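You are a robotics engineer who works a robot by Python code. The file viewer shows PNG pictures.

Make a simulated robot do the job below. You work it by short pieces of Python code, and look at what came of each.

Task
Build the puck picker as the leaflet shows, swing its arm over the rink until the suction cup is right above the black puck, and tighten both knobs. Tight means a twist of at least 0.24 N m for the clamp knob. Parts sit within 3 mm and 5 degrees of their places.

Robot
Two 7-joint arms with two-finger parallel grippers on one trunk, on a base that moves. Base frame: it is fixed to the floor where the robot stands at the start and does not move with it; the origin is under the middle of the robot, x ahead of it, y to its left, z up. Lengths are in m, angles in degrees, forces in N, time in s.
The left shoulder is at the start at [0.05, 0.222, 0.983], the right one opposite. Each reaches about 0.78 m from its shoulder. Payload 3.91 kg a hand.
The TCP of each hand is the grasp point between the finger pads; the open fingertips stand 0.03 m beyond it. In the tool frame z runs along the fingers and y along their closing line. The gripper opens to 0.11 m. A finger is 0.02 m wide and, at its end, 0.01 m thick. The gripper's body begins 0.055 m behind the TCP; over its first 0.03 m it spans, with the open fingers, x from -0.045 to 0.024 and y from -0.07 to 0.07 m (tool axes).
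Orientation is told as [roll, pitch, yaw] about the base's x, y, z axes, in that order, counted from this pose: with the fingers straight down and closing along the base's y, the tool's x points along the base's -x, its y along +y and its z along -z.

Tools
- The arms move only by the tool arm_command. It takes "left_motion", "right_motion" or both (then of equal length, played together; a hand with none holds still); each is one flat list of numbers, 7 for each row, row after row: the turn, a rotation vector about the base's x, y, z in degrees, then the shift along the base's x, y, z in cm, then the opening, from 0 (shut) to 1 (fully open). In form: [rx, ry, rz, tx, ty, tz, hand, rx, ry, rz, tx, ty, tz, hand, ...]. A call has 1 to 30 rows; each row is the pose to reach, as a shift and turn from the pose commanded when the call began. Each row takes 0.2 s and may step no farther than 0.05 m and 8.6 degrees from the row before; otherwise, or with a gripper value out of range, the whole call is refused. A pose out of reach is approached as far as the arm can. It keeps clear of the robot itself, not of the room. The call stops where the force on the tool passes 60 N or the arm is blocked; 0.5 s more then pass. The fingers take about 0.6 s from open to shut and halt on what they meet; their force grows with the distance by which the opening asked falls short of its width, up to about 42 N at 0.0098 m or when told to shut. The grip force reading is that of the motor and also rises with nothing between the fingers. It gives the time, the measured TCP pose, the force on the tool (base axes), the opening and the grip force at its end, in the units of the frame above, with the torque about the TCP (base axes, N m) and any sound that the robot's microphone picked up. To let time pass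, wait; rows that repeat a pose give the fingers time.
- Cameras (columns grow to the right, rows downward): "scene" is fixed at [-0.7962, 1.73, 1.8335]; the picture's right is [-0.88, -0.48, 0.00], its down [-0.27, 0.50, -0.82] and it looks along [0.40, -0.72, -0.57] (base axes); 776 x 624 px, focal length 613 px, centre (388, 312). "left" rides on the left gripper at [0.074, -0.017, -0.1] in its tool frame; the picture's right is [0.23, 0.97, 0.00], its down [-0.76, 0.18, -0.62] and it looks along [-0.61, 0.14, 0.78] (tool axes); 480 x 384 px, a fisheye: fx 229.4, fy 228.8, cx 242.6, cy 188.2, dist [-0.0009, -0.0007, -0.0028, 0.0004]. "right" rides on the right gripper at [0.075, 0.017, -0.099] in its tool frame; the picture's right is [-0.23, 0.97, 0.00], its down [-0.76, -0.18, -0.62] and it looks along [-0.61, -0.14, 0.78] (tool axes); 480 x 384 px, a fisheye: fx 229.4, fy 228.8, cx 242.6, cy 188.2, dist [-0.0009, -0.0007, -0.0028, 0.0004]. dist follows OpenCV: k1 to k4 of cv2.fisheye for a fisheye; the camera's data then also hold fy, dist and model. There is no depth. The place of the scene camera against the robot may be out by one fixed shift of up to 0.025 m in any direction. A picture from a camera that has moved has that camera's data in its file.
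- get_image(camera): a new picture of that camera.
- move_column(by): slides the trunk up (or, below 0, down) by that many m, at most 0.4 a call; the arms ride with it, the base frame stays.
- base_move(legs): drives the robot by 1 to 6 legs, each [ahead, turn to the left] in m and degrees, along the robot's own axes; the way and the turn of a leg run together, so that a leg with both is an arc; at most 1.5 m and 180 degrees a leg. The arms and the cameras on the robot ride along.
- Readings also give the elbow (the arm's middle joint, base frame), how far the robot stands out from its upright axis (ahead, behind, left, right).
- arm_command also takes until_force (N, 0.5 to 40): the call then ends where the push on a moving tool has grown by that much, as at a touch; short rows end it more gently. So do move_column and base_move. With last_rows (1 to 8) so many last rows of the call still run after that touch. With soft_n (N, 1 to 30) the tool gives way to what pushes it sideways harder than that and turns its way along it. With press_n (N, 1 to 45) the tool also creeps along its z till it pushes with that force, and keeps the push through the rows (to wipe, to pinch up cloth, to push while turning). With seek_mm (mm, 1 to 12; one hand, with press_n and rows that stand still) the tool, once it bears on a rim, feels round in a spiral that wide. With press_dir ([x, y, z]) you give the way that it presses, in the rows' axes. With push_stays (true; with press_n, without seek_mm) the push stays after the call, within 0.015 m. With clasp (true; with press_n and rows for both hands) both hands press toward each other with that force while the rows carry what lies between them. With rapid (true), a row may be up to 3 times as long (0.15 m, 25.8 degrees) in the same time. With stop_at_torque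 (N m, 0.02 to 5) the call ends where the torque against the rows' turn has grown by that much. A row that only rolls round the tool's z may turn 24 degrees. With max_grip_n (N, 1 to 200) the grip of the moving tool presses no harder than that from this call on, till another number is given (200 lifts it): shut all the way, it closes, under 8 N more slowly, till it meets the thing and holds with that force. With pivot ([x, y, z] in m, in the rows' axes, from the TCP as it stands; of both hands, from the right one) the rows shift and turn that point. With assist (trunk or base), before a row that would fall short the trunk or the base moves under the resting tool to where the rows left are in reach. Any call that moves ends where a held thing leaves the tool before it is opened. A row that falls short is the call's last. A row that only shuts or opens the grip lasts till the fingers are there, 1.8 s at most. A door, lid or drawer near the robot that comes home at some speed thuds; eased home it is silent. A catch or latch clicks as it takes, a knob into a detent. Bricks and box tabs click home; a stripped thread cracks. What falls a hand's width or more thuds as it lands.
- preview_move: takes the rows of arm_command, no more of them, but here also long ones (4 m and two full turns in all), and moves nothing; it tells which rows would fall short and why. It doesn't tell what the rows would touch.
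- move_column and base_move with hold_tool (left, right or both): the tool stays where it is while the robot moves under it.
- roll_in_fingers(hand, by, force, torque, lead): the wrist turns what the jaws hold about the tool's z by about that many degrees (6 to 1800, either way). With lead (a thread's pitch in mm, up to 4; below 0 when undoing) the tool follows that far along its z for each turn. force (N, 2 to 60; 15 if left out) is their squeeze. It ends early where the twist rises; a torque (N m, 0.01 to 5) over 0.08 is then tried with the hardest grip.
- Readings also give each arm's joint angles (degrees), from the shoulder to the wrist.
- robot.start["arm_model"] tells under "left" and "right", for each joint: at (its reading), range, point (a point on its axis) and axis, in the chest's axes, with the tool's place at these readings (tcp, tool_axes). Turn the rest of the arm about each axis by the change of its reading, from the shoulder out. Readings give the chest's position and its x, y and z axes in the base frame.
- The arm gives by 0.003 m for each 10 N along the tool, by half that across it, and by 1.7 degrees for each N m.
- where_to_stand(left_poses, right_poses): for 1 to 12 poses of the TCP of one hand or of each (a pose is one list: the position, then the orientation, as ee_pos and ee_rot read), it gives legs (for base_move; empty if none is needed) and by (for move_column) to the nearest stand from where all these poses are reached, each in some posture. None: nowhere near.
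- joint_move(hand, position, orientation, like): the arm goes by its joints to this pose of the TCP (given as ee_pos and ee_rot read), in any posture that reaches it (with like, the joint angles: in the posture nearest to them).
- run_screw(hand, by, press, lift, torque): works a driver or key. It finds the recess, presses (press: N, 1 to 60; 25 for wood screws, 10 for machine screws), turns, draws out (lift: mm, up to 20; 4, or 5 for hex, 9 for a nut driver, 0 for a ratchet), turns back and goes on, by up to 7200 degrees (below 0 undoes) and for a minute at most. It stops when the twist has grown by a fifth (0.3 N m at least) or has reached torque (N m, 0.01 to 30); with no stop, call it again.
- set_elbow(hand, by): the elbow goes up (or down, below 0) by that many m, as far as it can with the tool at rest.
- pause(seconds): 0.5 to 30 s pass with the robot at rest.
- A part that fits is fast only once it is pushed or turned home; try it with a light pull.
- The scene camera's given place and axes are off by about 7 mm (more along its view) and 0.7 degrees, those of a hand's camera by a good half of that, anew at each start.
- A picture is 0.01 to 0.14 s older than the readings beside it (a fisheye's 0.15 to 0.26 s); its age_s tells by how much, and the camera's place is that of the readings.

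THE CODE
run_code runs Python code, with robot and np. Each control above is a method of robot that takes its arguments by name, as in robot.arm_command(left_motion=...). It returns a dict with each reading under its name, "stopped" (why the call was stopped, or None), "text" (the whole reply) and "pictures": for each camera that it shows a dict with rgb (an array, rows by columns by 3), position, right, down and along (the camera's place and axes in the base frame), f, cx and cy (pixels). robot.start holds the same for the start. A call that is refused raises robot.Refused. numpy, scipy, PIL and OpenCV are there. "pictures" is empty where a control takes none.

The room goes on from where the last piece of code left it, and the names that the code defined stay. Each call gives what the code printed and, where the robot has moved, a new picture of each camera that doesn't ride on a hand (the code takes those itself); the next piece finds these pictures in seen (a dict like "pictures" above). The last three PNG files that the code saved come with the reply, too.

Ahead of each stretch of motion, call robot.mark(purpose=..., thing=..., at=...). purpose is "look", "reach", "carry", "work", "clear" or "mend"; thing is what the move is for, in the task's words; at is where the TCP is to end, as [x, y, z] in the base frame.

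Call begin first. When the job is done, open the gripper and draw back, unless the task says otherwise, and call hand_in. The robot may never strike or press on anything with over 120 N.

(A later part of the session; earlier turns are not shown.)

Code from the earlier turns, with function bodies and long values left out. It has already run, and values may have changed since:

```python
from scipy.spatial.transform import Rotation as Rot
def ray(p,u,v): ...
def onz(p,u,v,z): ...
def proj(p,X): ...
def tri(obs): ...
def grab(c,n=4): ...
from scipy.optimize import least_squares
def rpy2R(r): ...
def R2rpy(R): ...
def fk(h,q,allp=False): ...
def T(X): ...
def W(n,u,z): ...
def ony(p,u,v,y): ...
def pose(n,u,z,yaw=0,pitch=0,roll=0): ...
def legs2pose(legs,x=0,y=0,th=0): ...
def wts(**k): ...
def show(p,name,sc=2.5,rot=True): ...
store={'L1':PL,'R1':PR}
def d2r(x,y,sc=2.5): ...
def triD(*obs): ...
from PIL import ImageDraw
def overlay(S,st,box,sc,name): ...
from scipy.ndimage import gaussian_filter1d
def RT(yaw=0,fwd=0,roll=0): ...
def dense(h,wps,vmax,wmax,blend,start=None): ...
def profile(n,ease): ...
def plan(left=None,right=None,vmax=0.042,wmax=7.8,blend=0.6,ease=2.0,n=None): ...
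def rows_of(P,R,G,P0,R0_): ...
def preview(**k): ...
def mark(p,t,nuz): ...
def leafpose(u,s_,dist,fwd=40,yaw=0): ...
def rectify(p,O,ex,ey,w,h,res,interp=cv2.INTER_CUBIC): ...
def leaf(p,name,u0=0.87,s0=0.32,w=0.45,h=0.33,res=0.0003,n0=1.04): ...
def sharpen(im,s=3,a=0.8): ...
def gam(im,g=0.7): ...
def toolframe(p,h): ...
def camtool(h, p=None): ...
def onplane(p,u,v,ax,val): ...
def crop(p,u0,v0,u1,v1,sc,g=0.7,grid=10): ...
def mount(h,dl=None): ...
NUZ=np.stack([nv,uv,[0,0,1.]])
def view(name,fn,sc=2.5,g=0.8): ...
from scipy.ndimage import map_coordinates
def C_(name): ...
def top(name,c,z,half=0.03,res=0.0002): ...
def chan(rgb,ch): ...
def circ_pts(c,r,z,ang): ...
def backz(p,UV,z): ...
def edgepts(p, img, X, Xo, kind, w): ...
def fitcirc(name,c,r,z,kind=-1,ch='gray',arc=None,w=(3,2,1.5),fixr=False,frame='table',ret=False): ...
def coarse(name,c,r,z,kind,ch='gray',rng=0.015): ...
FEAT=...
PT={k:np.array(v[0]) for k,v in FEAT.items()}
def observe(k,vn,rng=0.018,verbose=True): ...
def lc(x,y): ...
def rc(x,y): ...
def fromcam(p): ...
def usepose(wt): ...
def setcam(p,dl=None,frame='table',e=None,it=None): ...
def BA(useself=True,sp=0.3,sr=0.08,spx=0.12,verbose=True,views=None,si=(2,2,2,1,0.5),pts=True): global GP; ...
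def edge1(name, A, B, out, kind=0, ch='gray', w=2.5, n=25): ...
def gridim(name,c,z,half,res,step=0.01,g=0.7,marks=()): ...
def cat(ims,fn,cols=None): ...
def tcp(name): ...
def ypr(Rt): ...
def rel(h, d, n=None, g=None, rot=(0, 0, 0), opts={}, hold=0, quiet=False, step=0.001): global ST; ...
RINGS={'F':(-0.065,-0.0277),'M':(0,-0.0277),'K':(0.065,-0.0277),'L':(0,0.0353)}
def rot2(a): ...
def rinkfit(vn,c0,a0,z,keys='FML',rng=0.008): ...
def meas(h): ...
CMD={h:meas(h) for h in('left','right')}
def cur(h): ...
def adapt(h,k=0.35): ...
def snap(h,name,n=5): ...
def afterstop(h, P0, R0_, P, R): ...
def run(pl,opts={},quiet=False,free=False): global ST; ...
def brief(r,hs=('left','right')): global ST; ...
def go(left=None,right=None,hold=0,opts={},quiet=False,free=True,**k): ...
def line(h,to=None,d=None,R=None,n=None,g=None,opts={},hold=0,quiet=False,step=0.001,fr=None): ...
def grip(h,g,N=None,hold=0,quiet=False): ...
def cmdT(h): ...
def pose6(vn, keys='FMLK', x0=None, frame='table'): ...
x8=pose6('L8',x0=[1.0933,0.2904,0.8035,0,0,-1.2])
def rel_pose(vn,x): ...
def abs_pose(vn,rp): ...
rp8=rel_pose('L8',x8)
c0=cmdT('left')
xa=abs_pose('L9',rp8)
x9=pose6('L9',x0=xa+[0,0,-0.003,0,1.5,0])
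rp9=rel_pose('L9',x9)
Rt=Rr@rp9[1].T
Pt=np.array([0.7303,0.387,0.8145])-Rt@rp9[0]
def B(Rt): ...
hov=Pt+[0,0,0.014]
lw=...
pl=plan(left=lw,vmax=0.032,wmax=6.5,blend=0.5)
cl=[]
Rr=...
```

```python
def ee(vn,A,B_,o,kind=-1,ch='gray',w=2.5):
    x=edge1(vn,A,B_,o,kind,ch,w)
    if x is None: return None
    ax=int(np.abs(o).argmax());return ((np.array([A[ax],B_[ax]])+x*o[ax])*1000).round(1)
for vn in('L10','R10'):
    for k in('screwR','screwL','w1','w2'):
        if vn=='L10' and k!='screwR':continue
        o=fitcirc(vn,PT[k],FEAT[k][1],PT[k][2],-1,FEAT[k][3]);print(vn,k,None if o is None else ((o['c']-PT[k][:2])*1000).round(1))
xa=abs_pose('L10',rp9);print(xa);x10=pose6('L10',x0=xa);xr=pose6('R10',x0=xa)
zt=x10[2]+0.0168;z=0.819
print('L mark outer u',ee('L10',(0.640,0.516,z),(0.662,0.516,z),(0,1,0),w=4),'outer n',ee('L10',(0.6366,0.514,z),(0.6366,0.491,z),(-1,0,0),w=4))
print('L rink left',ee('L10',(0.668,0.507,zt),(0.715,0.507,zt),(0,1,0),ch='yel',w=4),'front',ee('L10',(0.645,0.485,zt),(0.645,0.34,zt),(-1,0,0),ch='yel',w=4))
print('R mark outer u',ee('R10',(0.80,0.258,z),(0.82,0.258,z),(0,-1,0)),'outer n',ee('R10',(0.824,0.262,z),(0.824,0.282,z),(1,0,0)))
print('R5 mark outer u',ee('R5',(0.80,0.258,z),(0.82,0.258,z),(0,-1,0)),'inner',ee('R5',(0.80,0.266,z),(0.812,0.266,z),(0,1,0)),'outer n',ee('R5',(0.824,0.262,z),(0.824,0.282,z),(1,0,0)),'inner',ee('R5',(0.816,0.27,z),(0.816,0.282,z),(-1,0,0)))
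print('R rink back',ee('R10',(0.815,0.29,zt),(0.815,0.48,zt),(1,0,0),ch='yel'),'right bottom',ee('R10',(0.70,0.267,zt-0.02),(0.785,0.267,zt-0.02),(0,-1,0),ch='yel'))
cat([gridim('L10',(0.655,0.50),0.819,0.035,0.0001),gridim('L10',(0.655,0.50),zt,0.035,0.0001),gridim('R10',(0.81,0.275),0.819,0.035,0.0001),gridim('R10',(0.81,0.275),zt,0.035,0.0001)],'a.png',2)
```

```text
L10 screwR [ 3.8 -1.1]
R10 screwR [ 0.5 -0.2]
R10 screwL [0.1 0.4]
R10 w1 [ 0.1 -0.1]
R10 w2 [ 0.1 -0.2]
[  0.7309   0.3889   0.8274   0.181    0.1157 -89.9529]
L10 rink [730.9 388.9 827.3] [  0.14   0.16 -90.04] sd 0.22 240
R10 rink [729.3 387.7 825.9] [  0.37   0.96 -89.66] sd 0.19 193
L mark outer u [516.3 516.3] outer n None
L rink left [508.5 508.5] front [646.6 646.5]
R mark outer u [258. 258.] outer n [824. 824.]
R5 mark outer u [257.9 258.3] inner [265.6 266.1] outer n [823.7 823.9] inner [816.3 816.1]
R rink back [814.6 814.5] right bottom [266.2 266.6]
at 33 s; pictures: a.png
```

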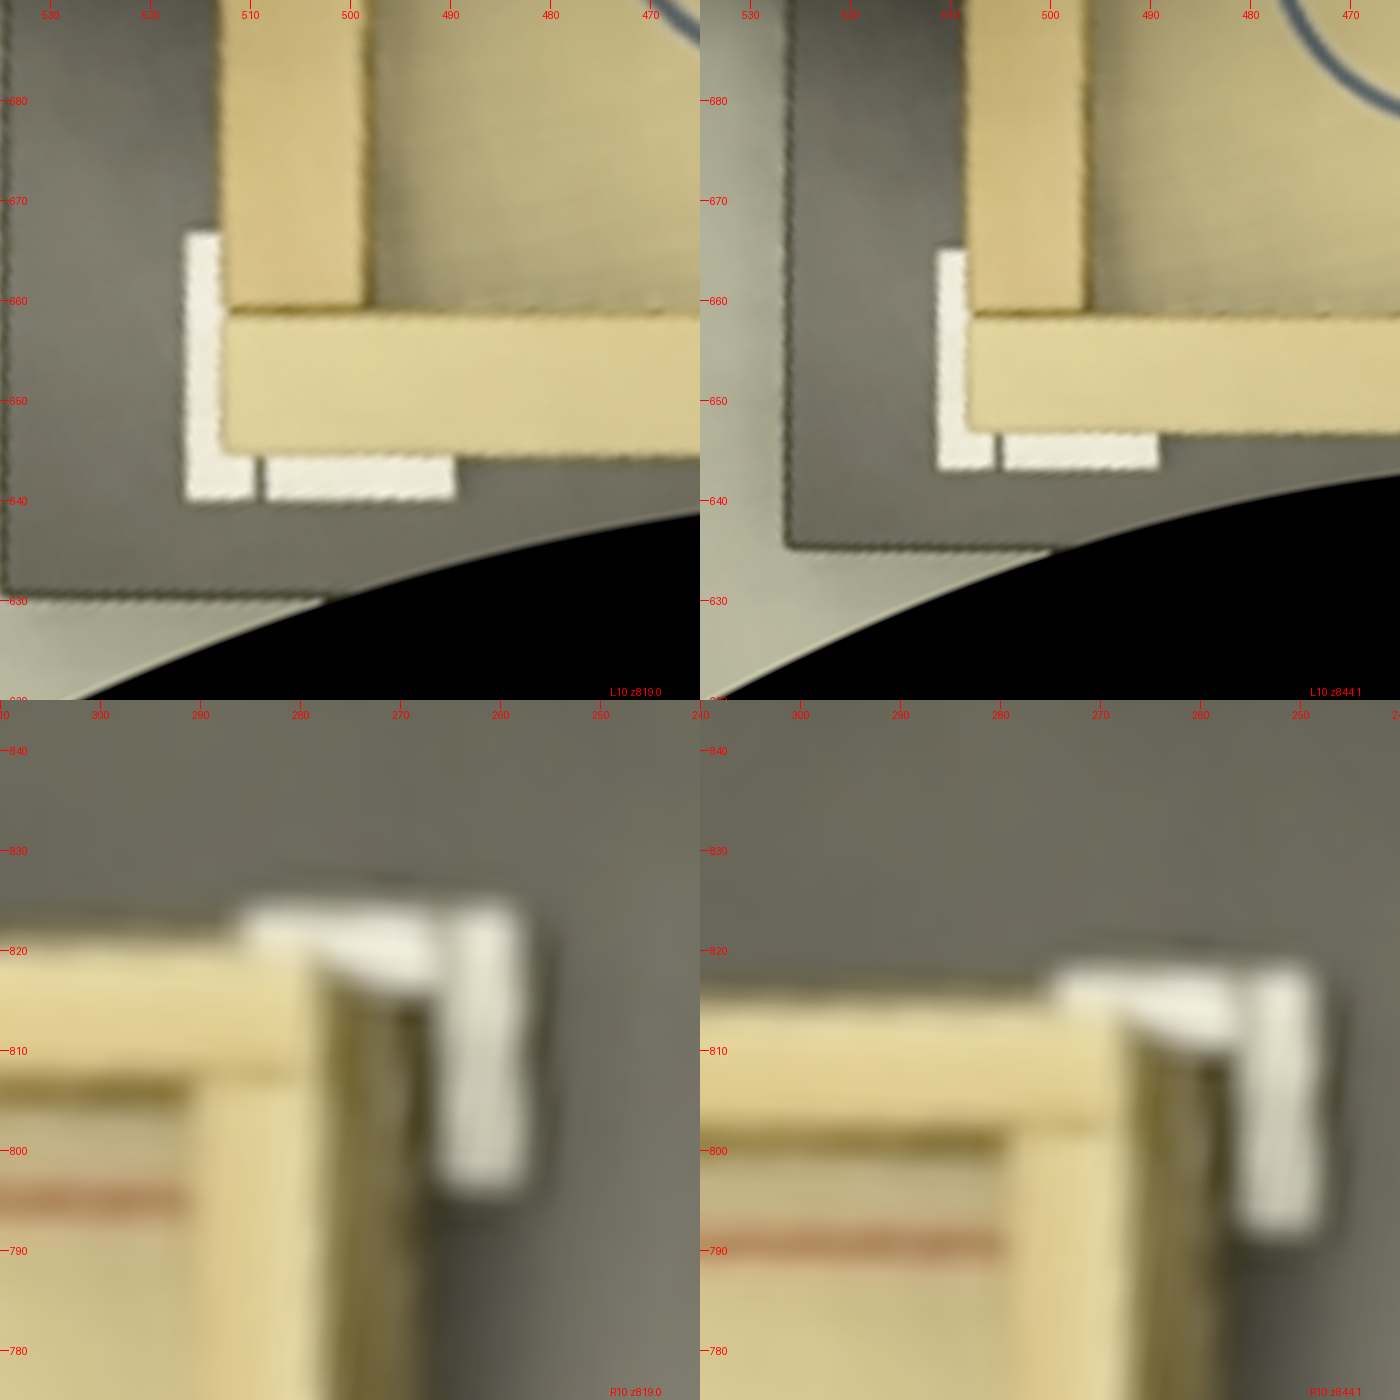

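```python
def rinkcheck(vn):
    xa=abs_pose(vn,rp9);zt=xa[2]+0.0168;z=0.819
    mu=ee(vn,(0.643,0.516,z),(0.662,0.516,z),(0,1,0),w=5);mn=ee(vn,(0.6395,0.506,z),(0.6395,0.492,z),(-1,0,0),w=5)
    ru=ee(vn,(0.670,0.508,zt),(0.715,0.508,zt),(0,1,0),ch='yel',w=5);rn=ee(vn,(0.647,0.485,zt),(0.647,0.34,zt),(-1,0,0),ch='yel',w=5)
    pu=ee(vn,(0.635,0.537,0.811),(0.73,0.537,0.811),(0,1,0),1,w=6)
    print(xa,'mark',mu,mn,'rink',ru,rn,'plate',pu,'clear left',mu.mean()-7.4-ru[0]-0.2,'front',rn[0]-0.2-mn.mean()-7.4)
rinkcheck('L10')
r=line('left',d=(0.0017,-0.0007,-0.003),n=2)
snap('left','L11');rinkcheck('L11')
snap('right','R11');zt=abs_pose('L11',rp9)[2]+0.0168
print('R rink back',ee('R11',(0.815,0.29,zt),(0.815,0.48,zt),(1,0,0),ch='yel'),ee('R11',(0.815,0.29,zt),(0.815,0.48,zt),(1,0,0),ch='gray'),ee('R11',(0.824,0.262,z),(0.824,0.282,z),(1,0,0)));pose6('R11',x0=xa)
```

```text
[  0.7309   0.3889   0.8274   0.181    0.1157 -89.9529] mark [516.4 516.3] [640.  640.1] rink [508.5 508.5] [646.6 646.5] plate [538.1 537.4] clear left 0.24999999999993178 front -1.0499999999999776
t 33.3 stopped: None
left nuz [730.3 502.4 858.6] rot [-0.4 -0.4  0. ] cmd [730.4 500.1 858.8] [-0.2 -0.3 -0.1] F [ 0.3 -0.3 -1.8] M [0.2  0.02 0.01] gap 0.0111 41.8 q [ 105   41 -115  141  -95   72  -82]
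[  0.7321   0.3877   0.8244   0.1387  -0.2969 -89.8788] mark [514.4 514.5] [639.9 640. ] rink [507.2 507.3] [647.8 647.7] plate [535.7 535.4] clear left -0.34999999999992043 front 0.24999999999986322
R rink back [816.8 816.3] [816.6 816.1] [823.6 824.1]
R11 rink [730.7 388.  825.4] [  0.5    0.51 -89.73] sd 0.2 203
at 33 s; pictures: scene
```

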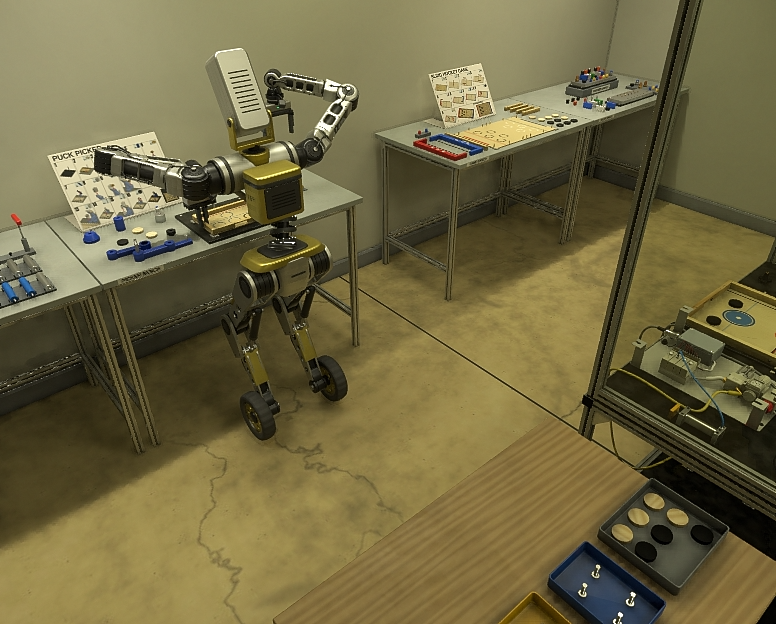

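```python
c0=cmdT('left')
fr=np.array([[0,-0.0012,-0.001]]+[[0,-0.0012,-0.001-0.0012*i] for i in range(1,13)])
P=np.array([W(*(c0+d)) for d in fr]);R=np.array([CMD['left'][1]]*len(P))
r=run({'left':(P,R,np.zeros(len(P)))},dict(until_force=3.0))
snap('left','L12');rinkcheck('L12')
```

```text
t 36.0 stopped: stopped in row 11 (left hand): the force on the tool changed by as much as was asked; the commanded pose now lies on the row's line, as far along as t
left nuz [729.3 498.8 850.1] rot [-1.1 -0.1 -0.1] cmd [730.4 498.9 850.1] [-0.2 -0.3 -0.1] F [-0.2  0.6  0.5] M [-0.3   0.15 -0.04] gap 0.0111 42.1 q [ 103   41 -116  140  -97   71  -82]
Traceback (most recent call last):
  File "code35", line 6, in <module>
    snap('left','L12');rinkcheck('L12')
                       ~~~~~~~~~^^^^^^^
  File "code34", line 7, in rinkcheck
    print(xa,'mark',mu,mn,'rink',ru,rn,'plate',pu,'clear left',mu.mean()-7.4-ru[0]-0.2,'front',rn[0]-0.2-mn.mean()-7.4)
                                                                             ~~^^^
TypeError: 'NoneType' object is not subscriptable
at 36 s; pictures: scene
```

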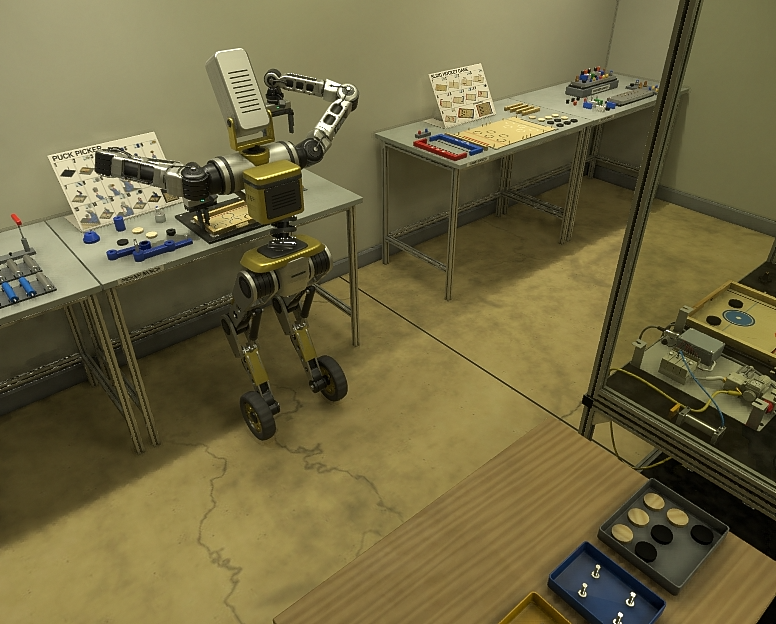

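```python
xa=abs_pose('L12',rp9);x12=pose6('L12',x0=xa);print(xa)
snap('right','R12');xr=pose6('R12',x0=x12)
zt=x12[2]+0.0168
cat([gridim('L12',(0.655,0.50),0.819,0.035,0.0001),gridim('L12',(0.655,0.50),zt-0.002,0.035,0.0001),gridim('R12',(0.81,0.275),0.819,0.035,0.0001),gridim('R12',(0.81,0.275),zt+0.002,0.035,0.0001)],'a.png',2)
S=grab('scene',5);crop(S,170,190,270,250,12,0.8).save('b.png')
```

```text
L12 rink [731.7 384.4 820.2] [ -0.12  -1.9  -90.11] sd 0.18 240
[  0.732    0.3846   0.8184  -0.1472  -1.0107 -89.9874]
R12 rink [731.2 384.3 818.7] [  0.22  -1.32 -89.93] sd 0.2 200
at 36 s; pictures: a.png, b.png
```

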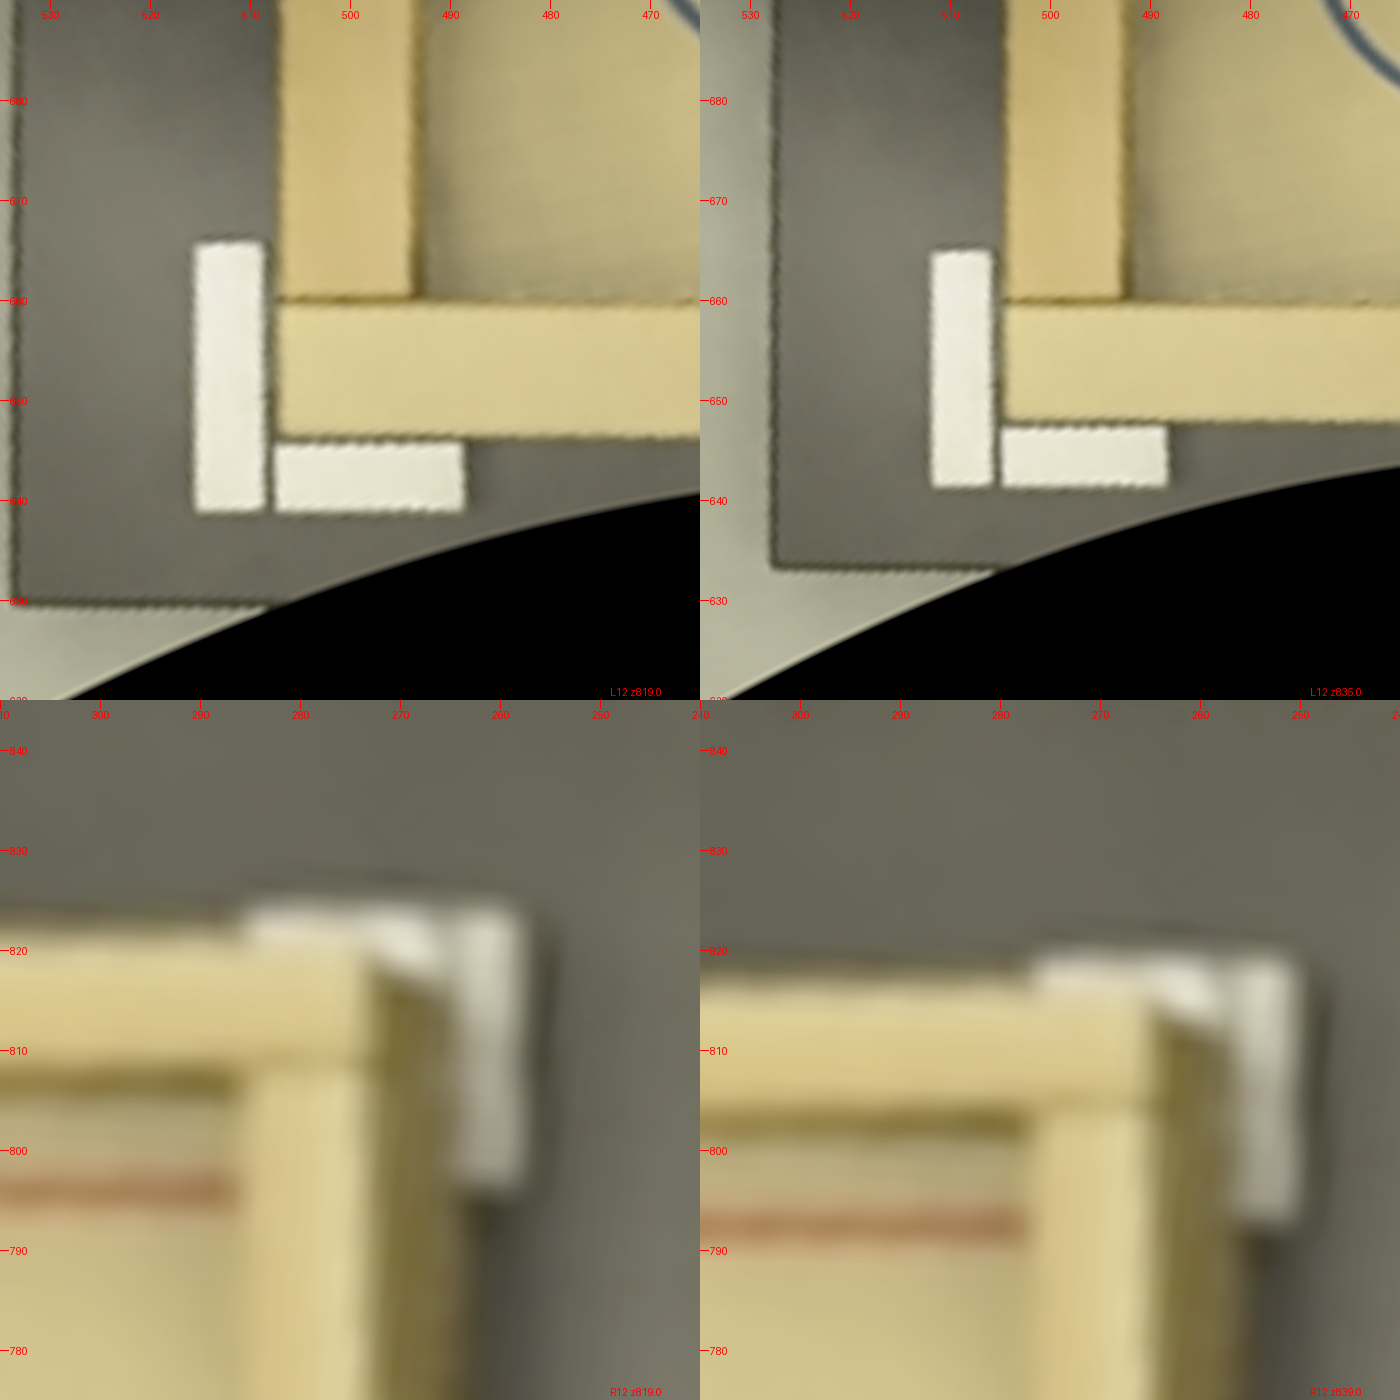

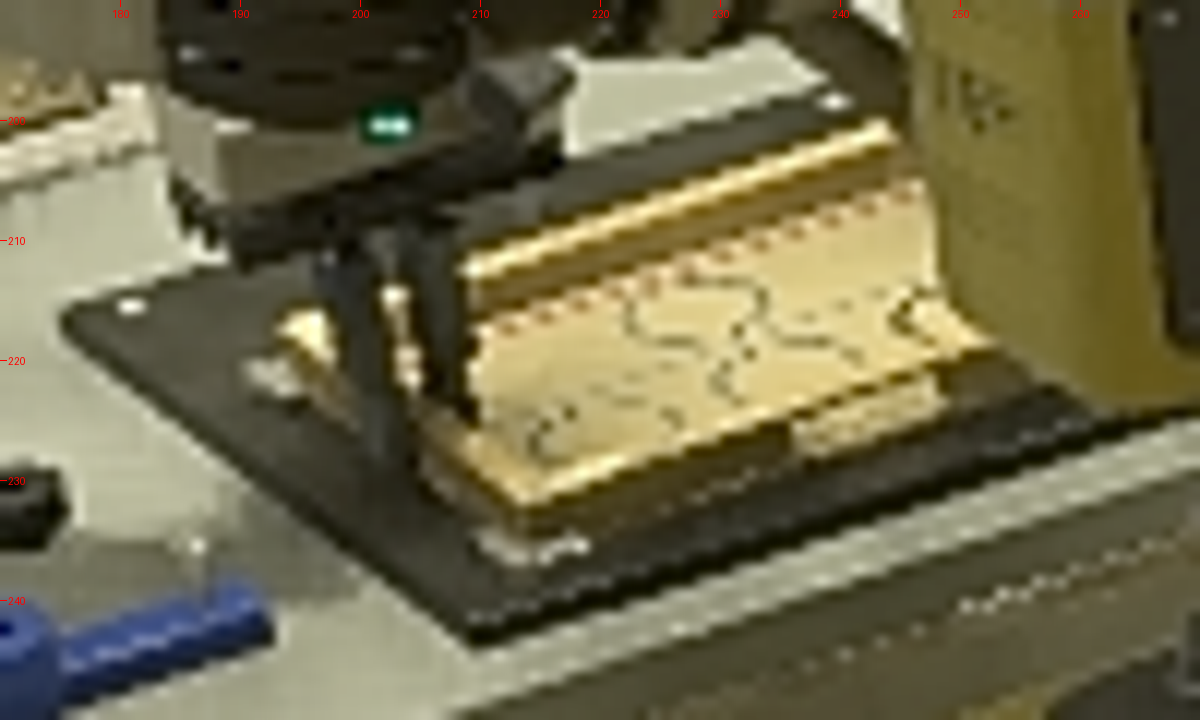

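```python
r=line('left',d=(-0.0004,0.0024,0.0),n=4,hold=2)
snap('left','L13');xa=abs_pose('L13',rp9);x13=pose6('L13',x0=x12);print(xa)
snap('right','R13');xr=pose6('R13',x0=x13)
```

```text
t 37.4 stopped: None
left nuz [729.5 502.3 849.7] rot [ 0.  -0.1 -0.1] cmd [730.  501.3 850.1] [-0.2 -0.3 -0.1] F [ 1.5  0.7 -1.9] M [ 0.18 -0.02  0.04] gap 0.0111 42.3 q [ 104   41 -116  141  -97   72  -81]
 > left_mean force [-0.16, -0.72, -1.87]
 > right_mean force [0.14, 0.05, -0.28]
L13 rink [730.6 389.  815.8] [ -0.18  -0.31 -90.08] sd 0.21 240
[  0.7309   0.3891   0.8149  -0.192    0.0938 -89.9701]
R13 rink [729.7 387.7 816.1] [ -0.04   0.33 -89.84] sd 0.19 197
at 37 s; pictures: scene
```

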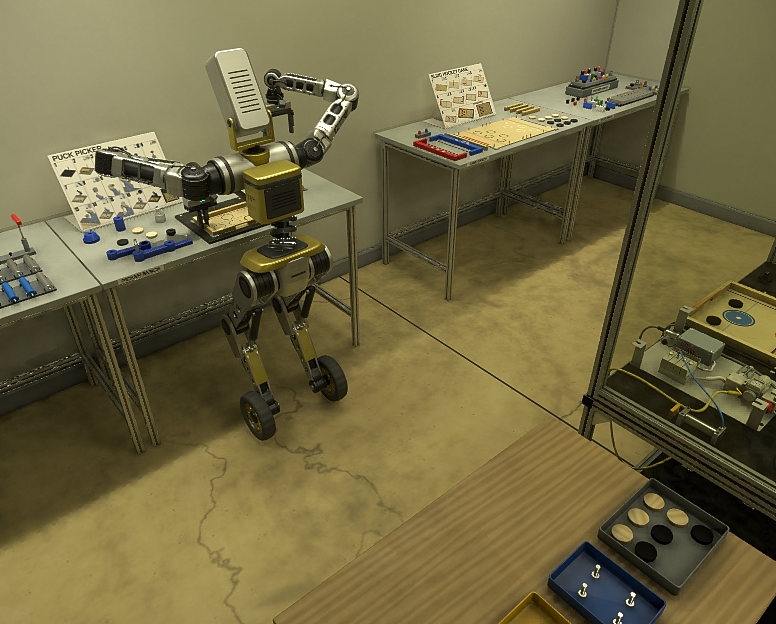

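```python
r=line('left',d=(0,-0.0004,-0.007),n=7,opts=dict(until_force=3.0))
snap('left','L14');x14=pose6('L14',x0=abs_pose('L14',rp9))
snap('right','R14');xr=pose6('R14',x0=x14)
```

```text
t 38.5 stopped: stopped in row 3 (left hand): the force on the tool changed by as much as was asked; the commanded pose now lies on the row's line, as far along as th
left nuz [730.3 501.7 849.6] rot [-0.3  0.  -0.2] cmd [730.  501.3 849.6] [-0.2 -0.3 -0.1] F [-1.2 -0.2 -0.3] M [ 0.18 -0.01  0.02] gap 0.0111 41.9 q [ 103   41 -116  140  -97   71  -81]
L14 rink [732.2 387.9 814.9] [ -0.13  -0.2  -90.1 ] sd 0.22 240
R14 rink [730.4 387.3 815. ] [  0.01   0.36 -89.95] sd 0.2 202
at 38 s; pictures: scene
```

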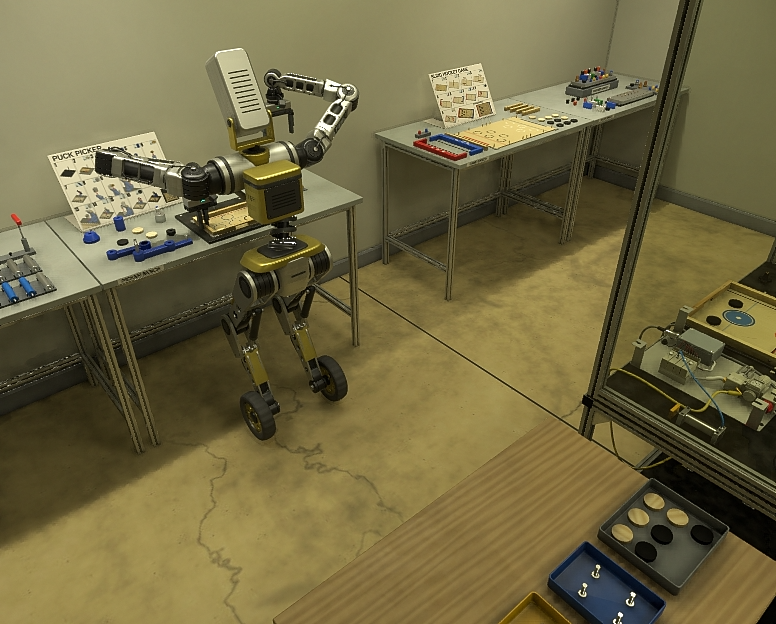

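```python
for vn in('L7','L8','L9','L5'):
    for zt_ in(0.809,):
        print(vn,'plate back top',ee(vn,(0.929,0.25,zt_),(0.929,0.31,zt_),(1,0,0),-1,w=3),'bottom@797',ee(vn,(0.929,0.25,0.797),(0.929,0.31,0.797),(1,0,0),1,w=3),'bottom@800',ee(vn,(0.929,0.25,0.8),(0.929,0.31,0.8),(1,0,0),1,w=3),C_(vn)['position'])
cat([gridim(v,(0.86,0.72),0.807,(0.2,0.22),0.0005,0.02) for v in('L2','R2')],'a.png')
RM=np.array([0.7303,0.387]);TG={k:RM+rot2(-90)@v for k,v in RINGS.items()};print(TG)
Rg=RT(0,25)
def tipto(X,R,dx=0,dz=0.03): return np.array(X)-T((R@np.array([dx,0,dz])))
p3h=tipto((1.165,0.136,0.83),Rg);p3g=tipto((1.165,0.136,0.803),Rg);print(p3h,p3g)
Rp=RT(85,25)
preview(right=[((1.02,0.136,1.0),RT(0,15)),(p3h,Rg),(p3g,Rg),(p3h,Rg),((0.92,0.17,0.93),RT(20,25)),(tipto((*TG['M'],0.86),Rp),Rp),(tipto((*TG['M'],0.82),Rp),Rp)],blend=0)
preview(left=[((0.73,0.5,0.89),RT(0)),((0.831,0.671,0.86),RT(0)),((0.831,0.671,0.83),RT(0)),((*TG['F'],0.89),RT(0)),((*TG['F'],0.846),RT(0)),((*TG['K'],0.89),RT(0)),((*TG['K'],0.846),RT(0))],blend=0)
```

```text
L7 plate back top [927.2 927.3] bottom@797 [927.2 928.6] bottom@800 [927.3 930.2] [0.9937 0.222  0.9532]
L8 plate back top [928.2 928.2] bottom@797 [927.  927.1] bottom@800 [927.7 927. ] [0.9927 0.22   0.9348]
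L9 plate back top None bottom@797 None bottom@800 [925.4 925.9] [0.9878 0.2238 1.0355]
L5 plate back top [928.4 929.2] bottom@797 [928.3 928.9] bottom@800 None [0.9727 0.2719 1.0288]
{'F': array([0.7026, 0.452 ]), 'M': array([0.7026, 0.387 ]), 'K': array([0.7026, 0.322 ]), 'L': array([0.7656, 0.387 ])}
[1.1523 0.136  0.8572] [1.1523 0.136  0.8302]
preview 29 rows: every row is in reach
preview 20 rows: every row is in reach
at 38 s; pictures: scene, a.png
```

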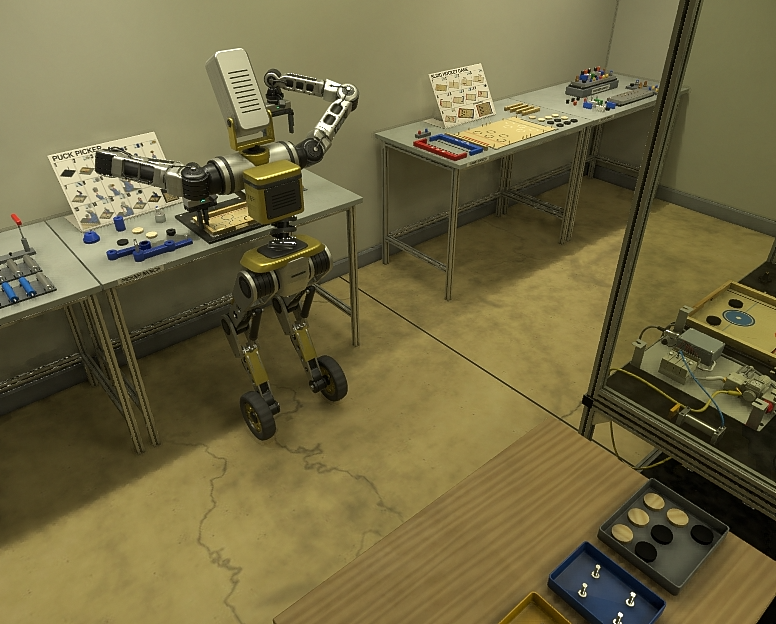

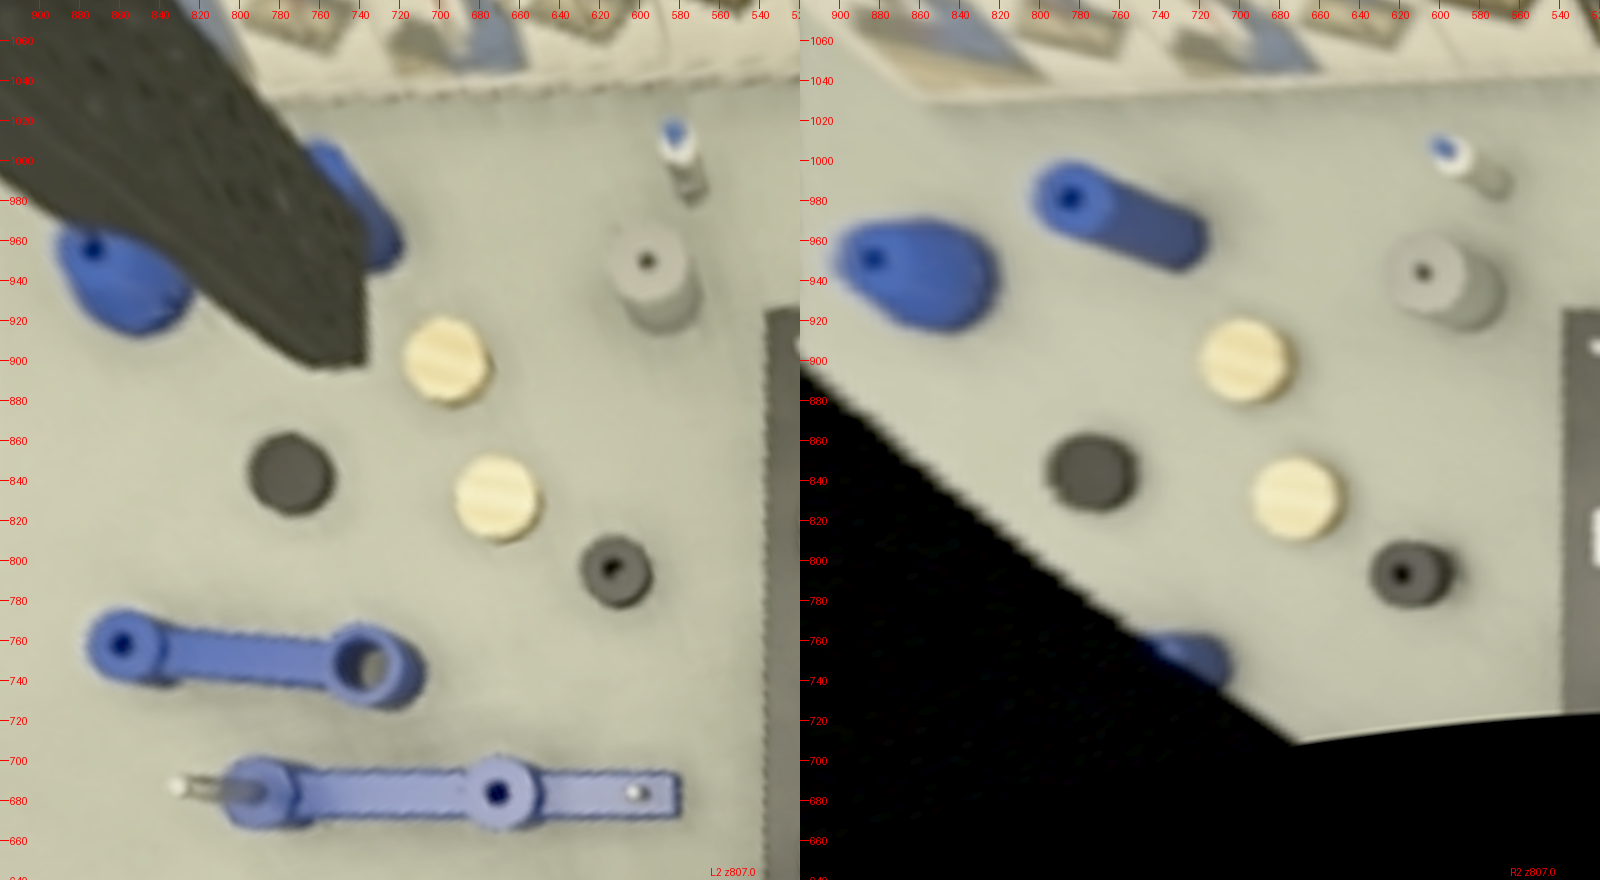

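```python
mark('clear','the rink',cmdT('left')+[0,0,0.04])
grip('left',0.26,quiet=True)
c0=cmdT('left')
mark('reach','two light pucks',(0.831,0.671,0.86))
r=go(left=[(c0+[0,0,0.04],RT(0),0.28),((0.79,0.60,0.90),RT(0),0.5),((0.831,0.671,0.885),RT(0),0.52),((0.831,0.671,0.858),RT(0),0.52)],
     right=[((1.02,0.136,1.01),RT(0,14),0.6),(p3h+[-0.005,0,0.03],Rg,0.52),(p3h,Rg,0.52)])
snap('left','L15');snap('right','R15');view('L15','left.png');view('R15','right.png')
```

```text
t 42.2 stopped: None
left nuz [827.6 670.8 859.2] rot [-0.4  0.2 -0.4] cmd [829.8 670.9 858.4] [-0.1  0.1 -0.1] F [ 0.2 -0.   0. ] M [ 0.02  0.02 -0.01] gap 0.057 0.1 q [ 107   71 -117  121  -91   77 -132]
right nuz [1154.9  135.4  854.4] rot [  0. -25.   0.] cmd [1153.2  135.8  856.2] [  0. -25.  -0.] F [-0.2  0.2  0.4] M [ 0.    0.02 -0.02] gap 0.0579 0.1 q [  94   20 -119   42  -76   51 -157]
at 42 s; pictures: scene, left.png, right.png
```

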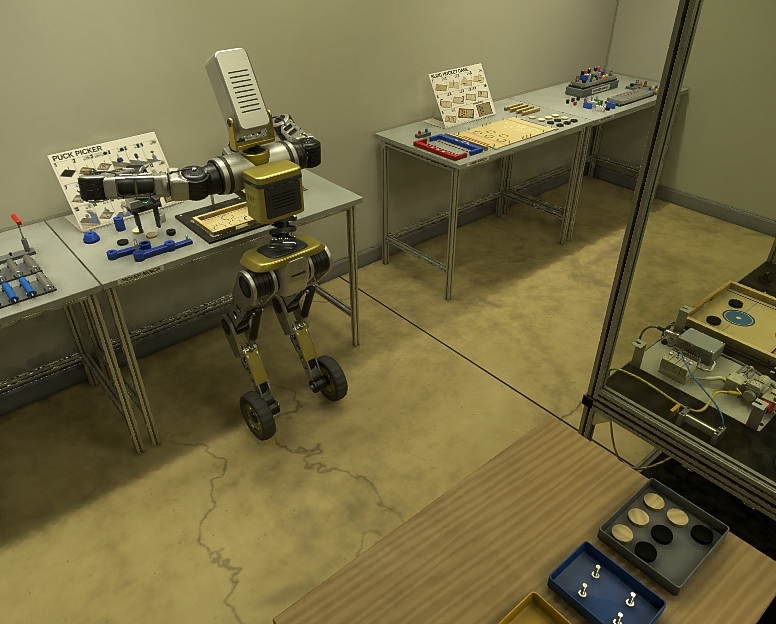

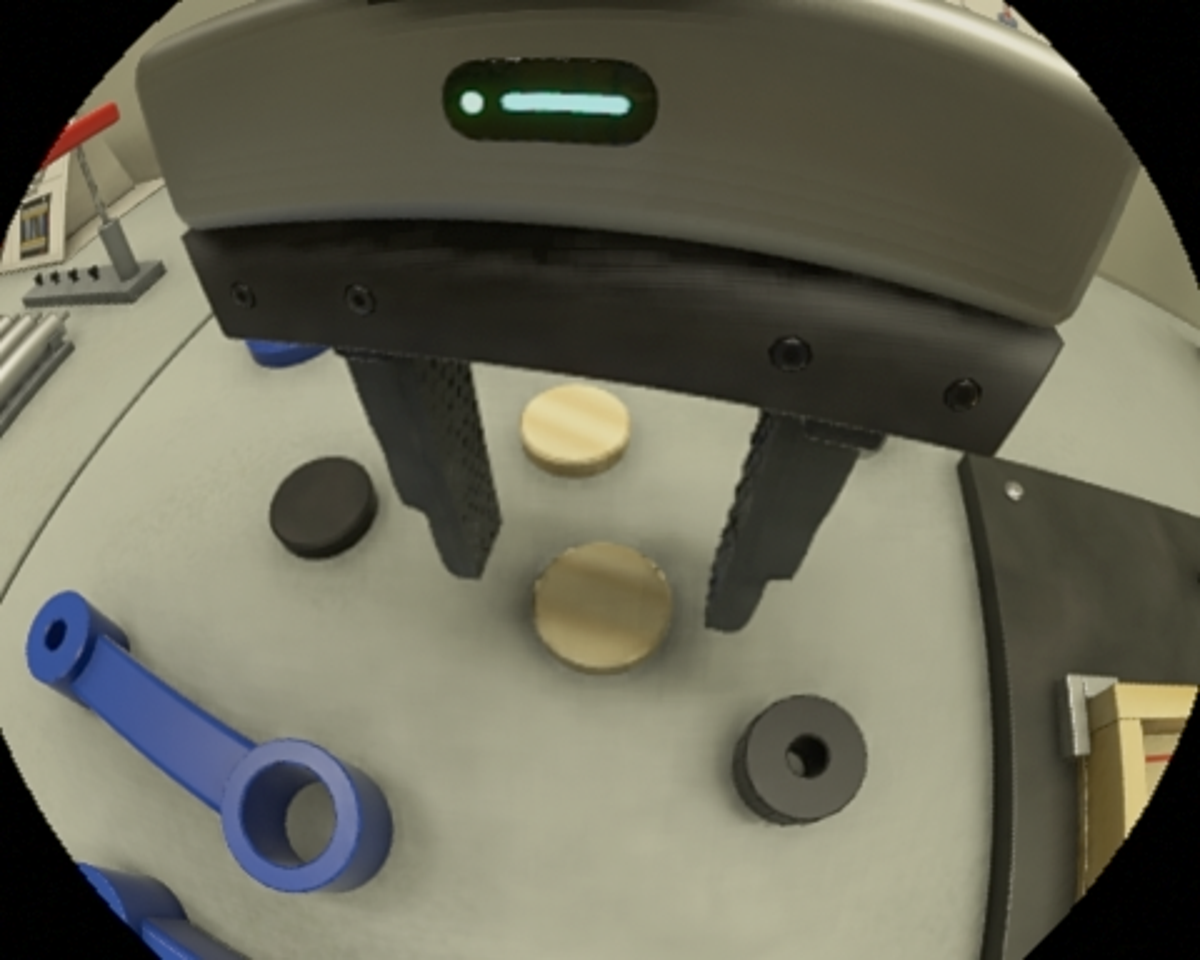

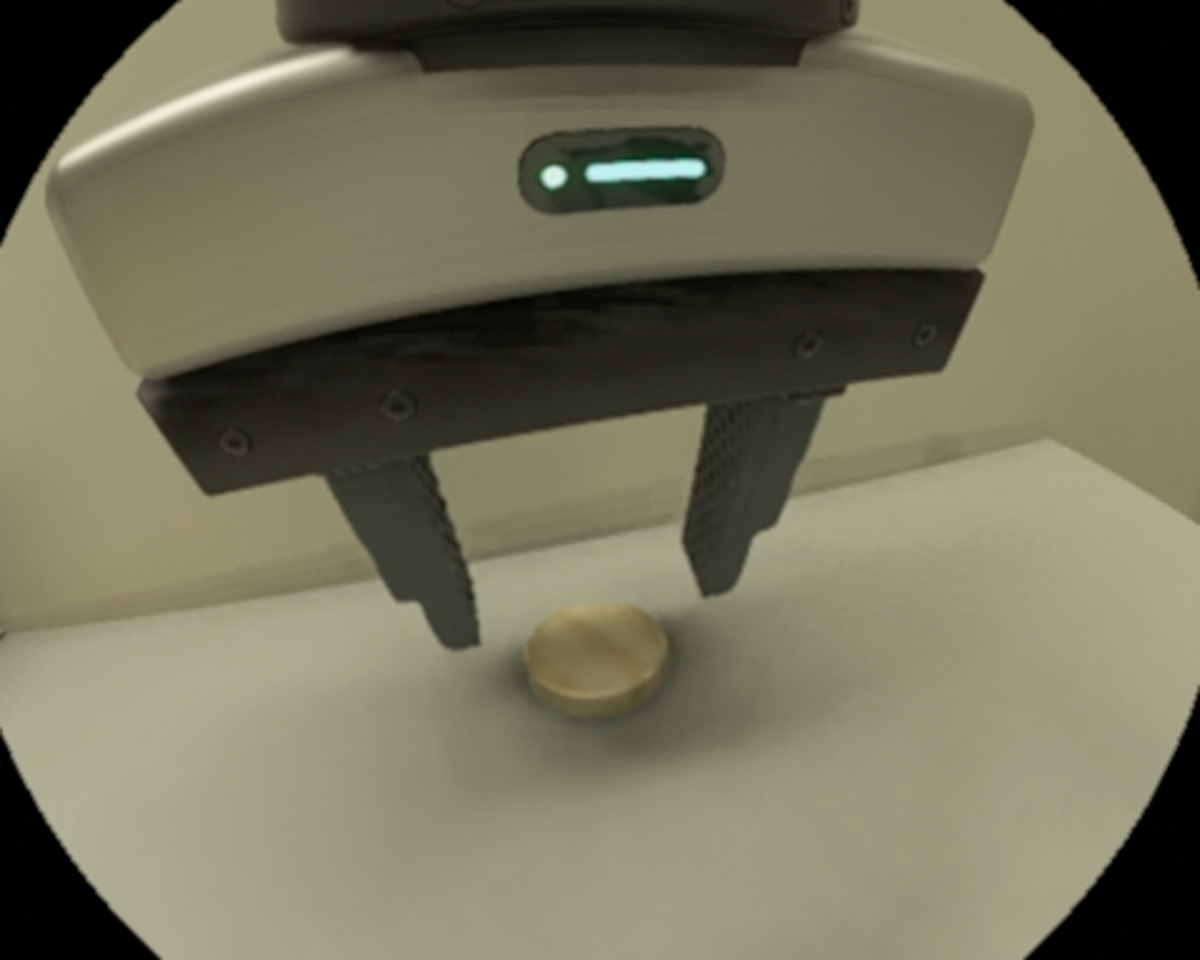

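```python
def occluded(vn,X):
    p=store[vn];P,R=tcp(vn);o=mount(p['h'])[0];Xt=(X-P)@R;D=Xt-o;g=p.get('gap',0.11)/2
    boxes=[([-0.05,-0.06,-0.13],[0.0245,0.06,-0.0575])]
    for sg in(1,-1):
        for (y0,y1,z0,z1) in((g-0.001,g+0.0115,0.0,0.031),(g-0.001,g+0.019,-0.06,0.012)):
            ys=sorted([sg*y0,sg*y1]);boxes.append(([-0.0115,ys[0],z0],[0.0115,ys[1],z1]))
    m=np.zeros(len(X),bool)
    for lo,hi in boxes:
        with np.errstate(divide='ignore',invalid='ignore'):
            t0=(np.array(lo)-o)/D;t1=(np.array(hi)-o)/D
        tn=np.minimum(t0,t1).max(1);tf=np.maximum(t0,t1).min(1);m|=(tn<tf)&(tn<1.03)&(tf>0)
    return m
def modelpts(vn,par,comps,ang0=None):
    p=C_(vn);c=np.array([par['n'],par['u']]);V=lambda k:par[k] if isinstance(k,str) else k
    tn,tu,zr=par.get('tn',0),par.get('tu',0),par.get('zr',0.85)
    a0=np.arctan2(*(c-p['position'][:2])[::-1]) if ang0 is None else ang0;Xs=[];Os=[]
    for cp in comps:
        r=V(cp[1]);dd=max(np.linalg.norm(c-p['position'][:2]),r*1.01);al=np.arccos(-r/dd)
        if cp[0]=='side':
            zs=np.linspace(V(cp[2]),V(cp[3]),12)[1:-1]
            for sg in(1,-1):
                a=a0+sg*al;Xs.append(np.stack([c[0]+r*np.cos(a)+0*zs,c[1]+r*np.sin(a)+0*zs,zs],1));Os.append(np.tile([np.cos(a),np.sin(a),0],(len(zs),1)))
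        else:
            a={'full':np.linspace(0,2*np.pi,48,endpoint=False),'far':np.linspace(-1.5,1.5,26),'near':np.pi+np.linspace(-1.1,1.1,20),'far2':np.linspace(-1.0,1.0,18)}[cp[0]]+a0
            Xs.append(circ_pts(c,r,V(cp[2]),a));Os.append(np.stack([np.cos(a),np.sin(a),0*a],1))
    X=np.concatenate(Xs);X[:,0]+=tn*(X[:,2]-zr);X[:,1]+=tu*(X[:,2]-zr)
    return X,np.concatenate(Os),a0,np.concatenate([np.full(len(x),i) for i,x in enumerate(Xs)])
def fitm(vns,par,comps,free,ws=(4,2.5,1.5,1.2),mask=True,draw=None,prior={},verbose=True,half=0.04):
    par=dict(par);vns=[vns] if isinstance(vns,str) else vns
    for w in ws:
        data=[]
        for vn in vns:
            p=C_(vn);X,O,a0,gi=modelpts(vn,par,comps);U=proj(p,X)
            Tn=np.zeros_like(U)
            for i in np.unique(gi):
                j=np.where(gi==i)[0];Tn[j]=np.gradient(U[j],axis=0)
            Nn=np.stack([-Tn[:,1],Tn[:,0]],1);Nn/=np.linalg.norm(Nn,axis=1,keepdims=True)+1e-9
            t=np.arange(-w-1.5,w+1.51,0.1);S=U[:,None]+t[None,:,None]*Nn[:,None]
            img=np.sqrt(p['rgb'].astype(np.float32)/255+0.02)
            g=np.sqrt(sum(gaussian_filter1d(map_coordinates(img[...,k],[S[...,1]-0.5,S[...,0]-0.5],order=3,mode='nearest',prefilter=True),4,axis=1,order=1,mode='nearest')**2 for k in range(3)))[:,15:-15]*10
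            i=g.argmax(1);gm=g.max(1);ok=(i>0)&(i<g.shape[1]-1)&(U[:,0]>3)&(U[:,0]<477)&(U[:,1]>2)&(U[:,1]<381)&(gm>0.012)&(np.hypot(U[:,0]-242,U[:,1]-188)<240)
            if mask: ok&=~occluded(vn,X)
            data.append((vn,p,a0,ok,U+t[15:-15][i][:,None]*Nn,Nn,np.minimum(gm/0.05,1)))
        par0=dict(par)
        def f(x):
            q=dict(par);q.update(zip(free,x));res=[]
            for vn,p,a0,ok,E,Nn,wt in data: res.append((((proj(p,modelpts(vn,q,comps,a0)[0])-E)*Nn).sum(1)*wt)[ok])
            res.append([(q[k]-v)/sg*0.3 for k,(v,sg) in prior.items()]);res.append([(q[k]-par0[k])/(0.02 if k not in('tn','tu') else 0.3) for k in free])
            return np.concatenate(res)
        sol=least_squares(f,[par[k] for k in free],loss='cauchy',f_scale=0.3 if w<3 else 0.8,x_scale=[1e-3 if k not in('tn','tu') else 0.02 for k in free]);par.update(zip(free,map(float,sol.x)))
    if verbose: print(vns,{k:round(par[k]*1000,2) for k in free},'med',np.median(np.abs(sol.fun)).round(2),'n',len(sol.fun))
    if draw is not None:
        for vn,p,a0,ok,E,Nn,wt in data:
            U=proj(p,modelpts(vn,par,comps)[0]);c=(U.min(0)+U.max(0))/2;hs=int(max((U.max(0)-U.min(0)).max()*0.65,12))+2;sc=max(1,int(450/(2*hs)))
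            u0,v0=int(c[0])-hs,int(c[1])-hs;im=crop(p,u0,v0,u0+2*hs,v0+2*hs,sc,0.6,0);d=ImageDraw.Draw(im)
            for (u,v),o in zip(U,ok):
                x,y=(u-u0)*sc,(v-v0)*sc;d.ellipse((x-1,y-1,x+1,y+1),fill='red' if o else 'cyan')
            draw.append(im.rotate(180))
    return par
PUCK=[('far','r','zt'),('near','r','zb'),('side','r','zb','zt')]
dr=[]
pk=dict(r=0.02,zt=0.807,zb=0.797)
a=fitm('L15',dict(pk,n=0.831,u=0.671),PUCK,['n','u','r','zb'],draw=dr)
b=fitm('L15',dict(pk,n=0.899,u=0.697),PUCK,['n','u','r','zb'],draw=dr)
c=fitm('L15',dict(pk,n=0.843,u=0.775),PUCK,['n','u','r','zb'],draw=dr)
d=fitm('R15',dict(pk,n=1.165,u=0.136),PUCK+[('near','r','zt')],['n','u','r','zb'],draw=dr)
cat(dr,'a.png')
for k in('screwL',):
    o=fitcirc('L15',PT[k],FEAT[k][1],PT[k][2],-1,FEAT[k][3]);print(k,((o['c']-PT[k][:2])*1000).round(1))
print(tcp('L15')[0],tcp('R15')[0],ypr(tcp('L15')[1]),ypr(tcp('R15')[1]))
```

```text
['L15'] {'n': 833.85, 'u': 671.82, 'r': 19.76, 'zb': 794.85} med 0.24 n 60
['L15'] {'n': 903.61, 'u': 696.71, 'r': 19.58, 'zb': 796.07} med 0.19 n 68
['L15'] {'n': 846.6, 'u': 776.32, 'r': 20.29, 'zb': 799.65} med 0.1 n 59
['R15'] {'n': 1166.21, 'u': 137.13, 'r': 19.08, 'zb': 797.52} med 0.17 n 57
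screwL [-0.4  2.2]
[0.8304 0.6724 0.8576] [1.1553 0.1361 0.8562] [-0.2946  0.2472 -0.3289] [ -0.0168 -25.0376   0.0767]
at 42 s; pictures: a.png
```

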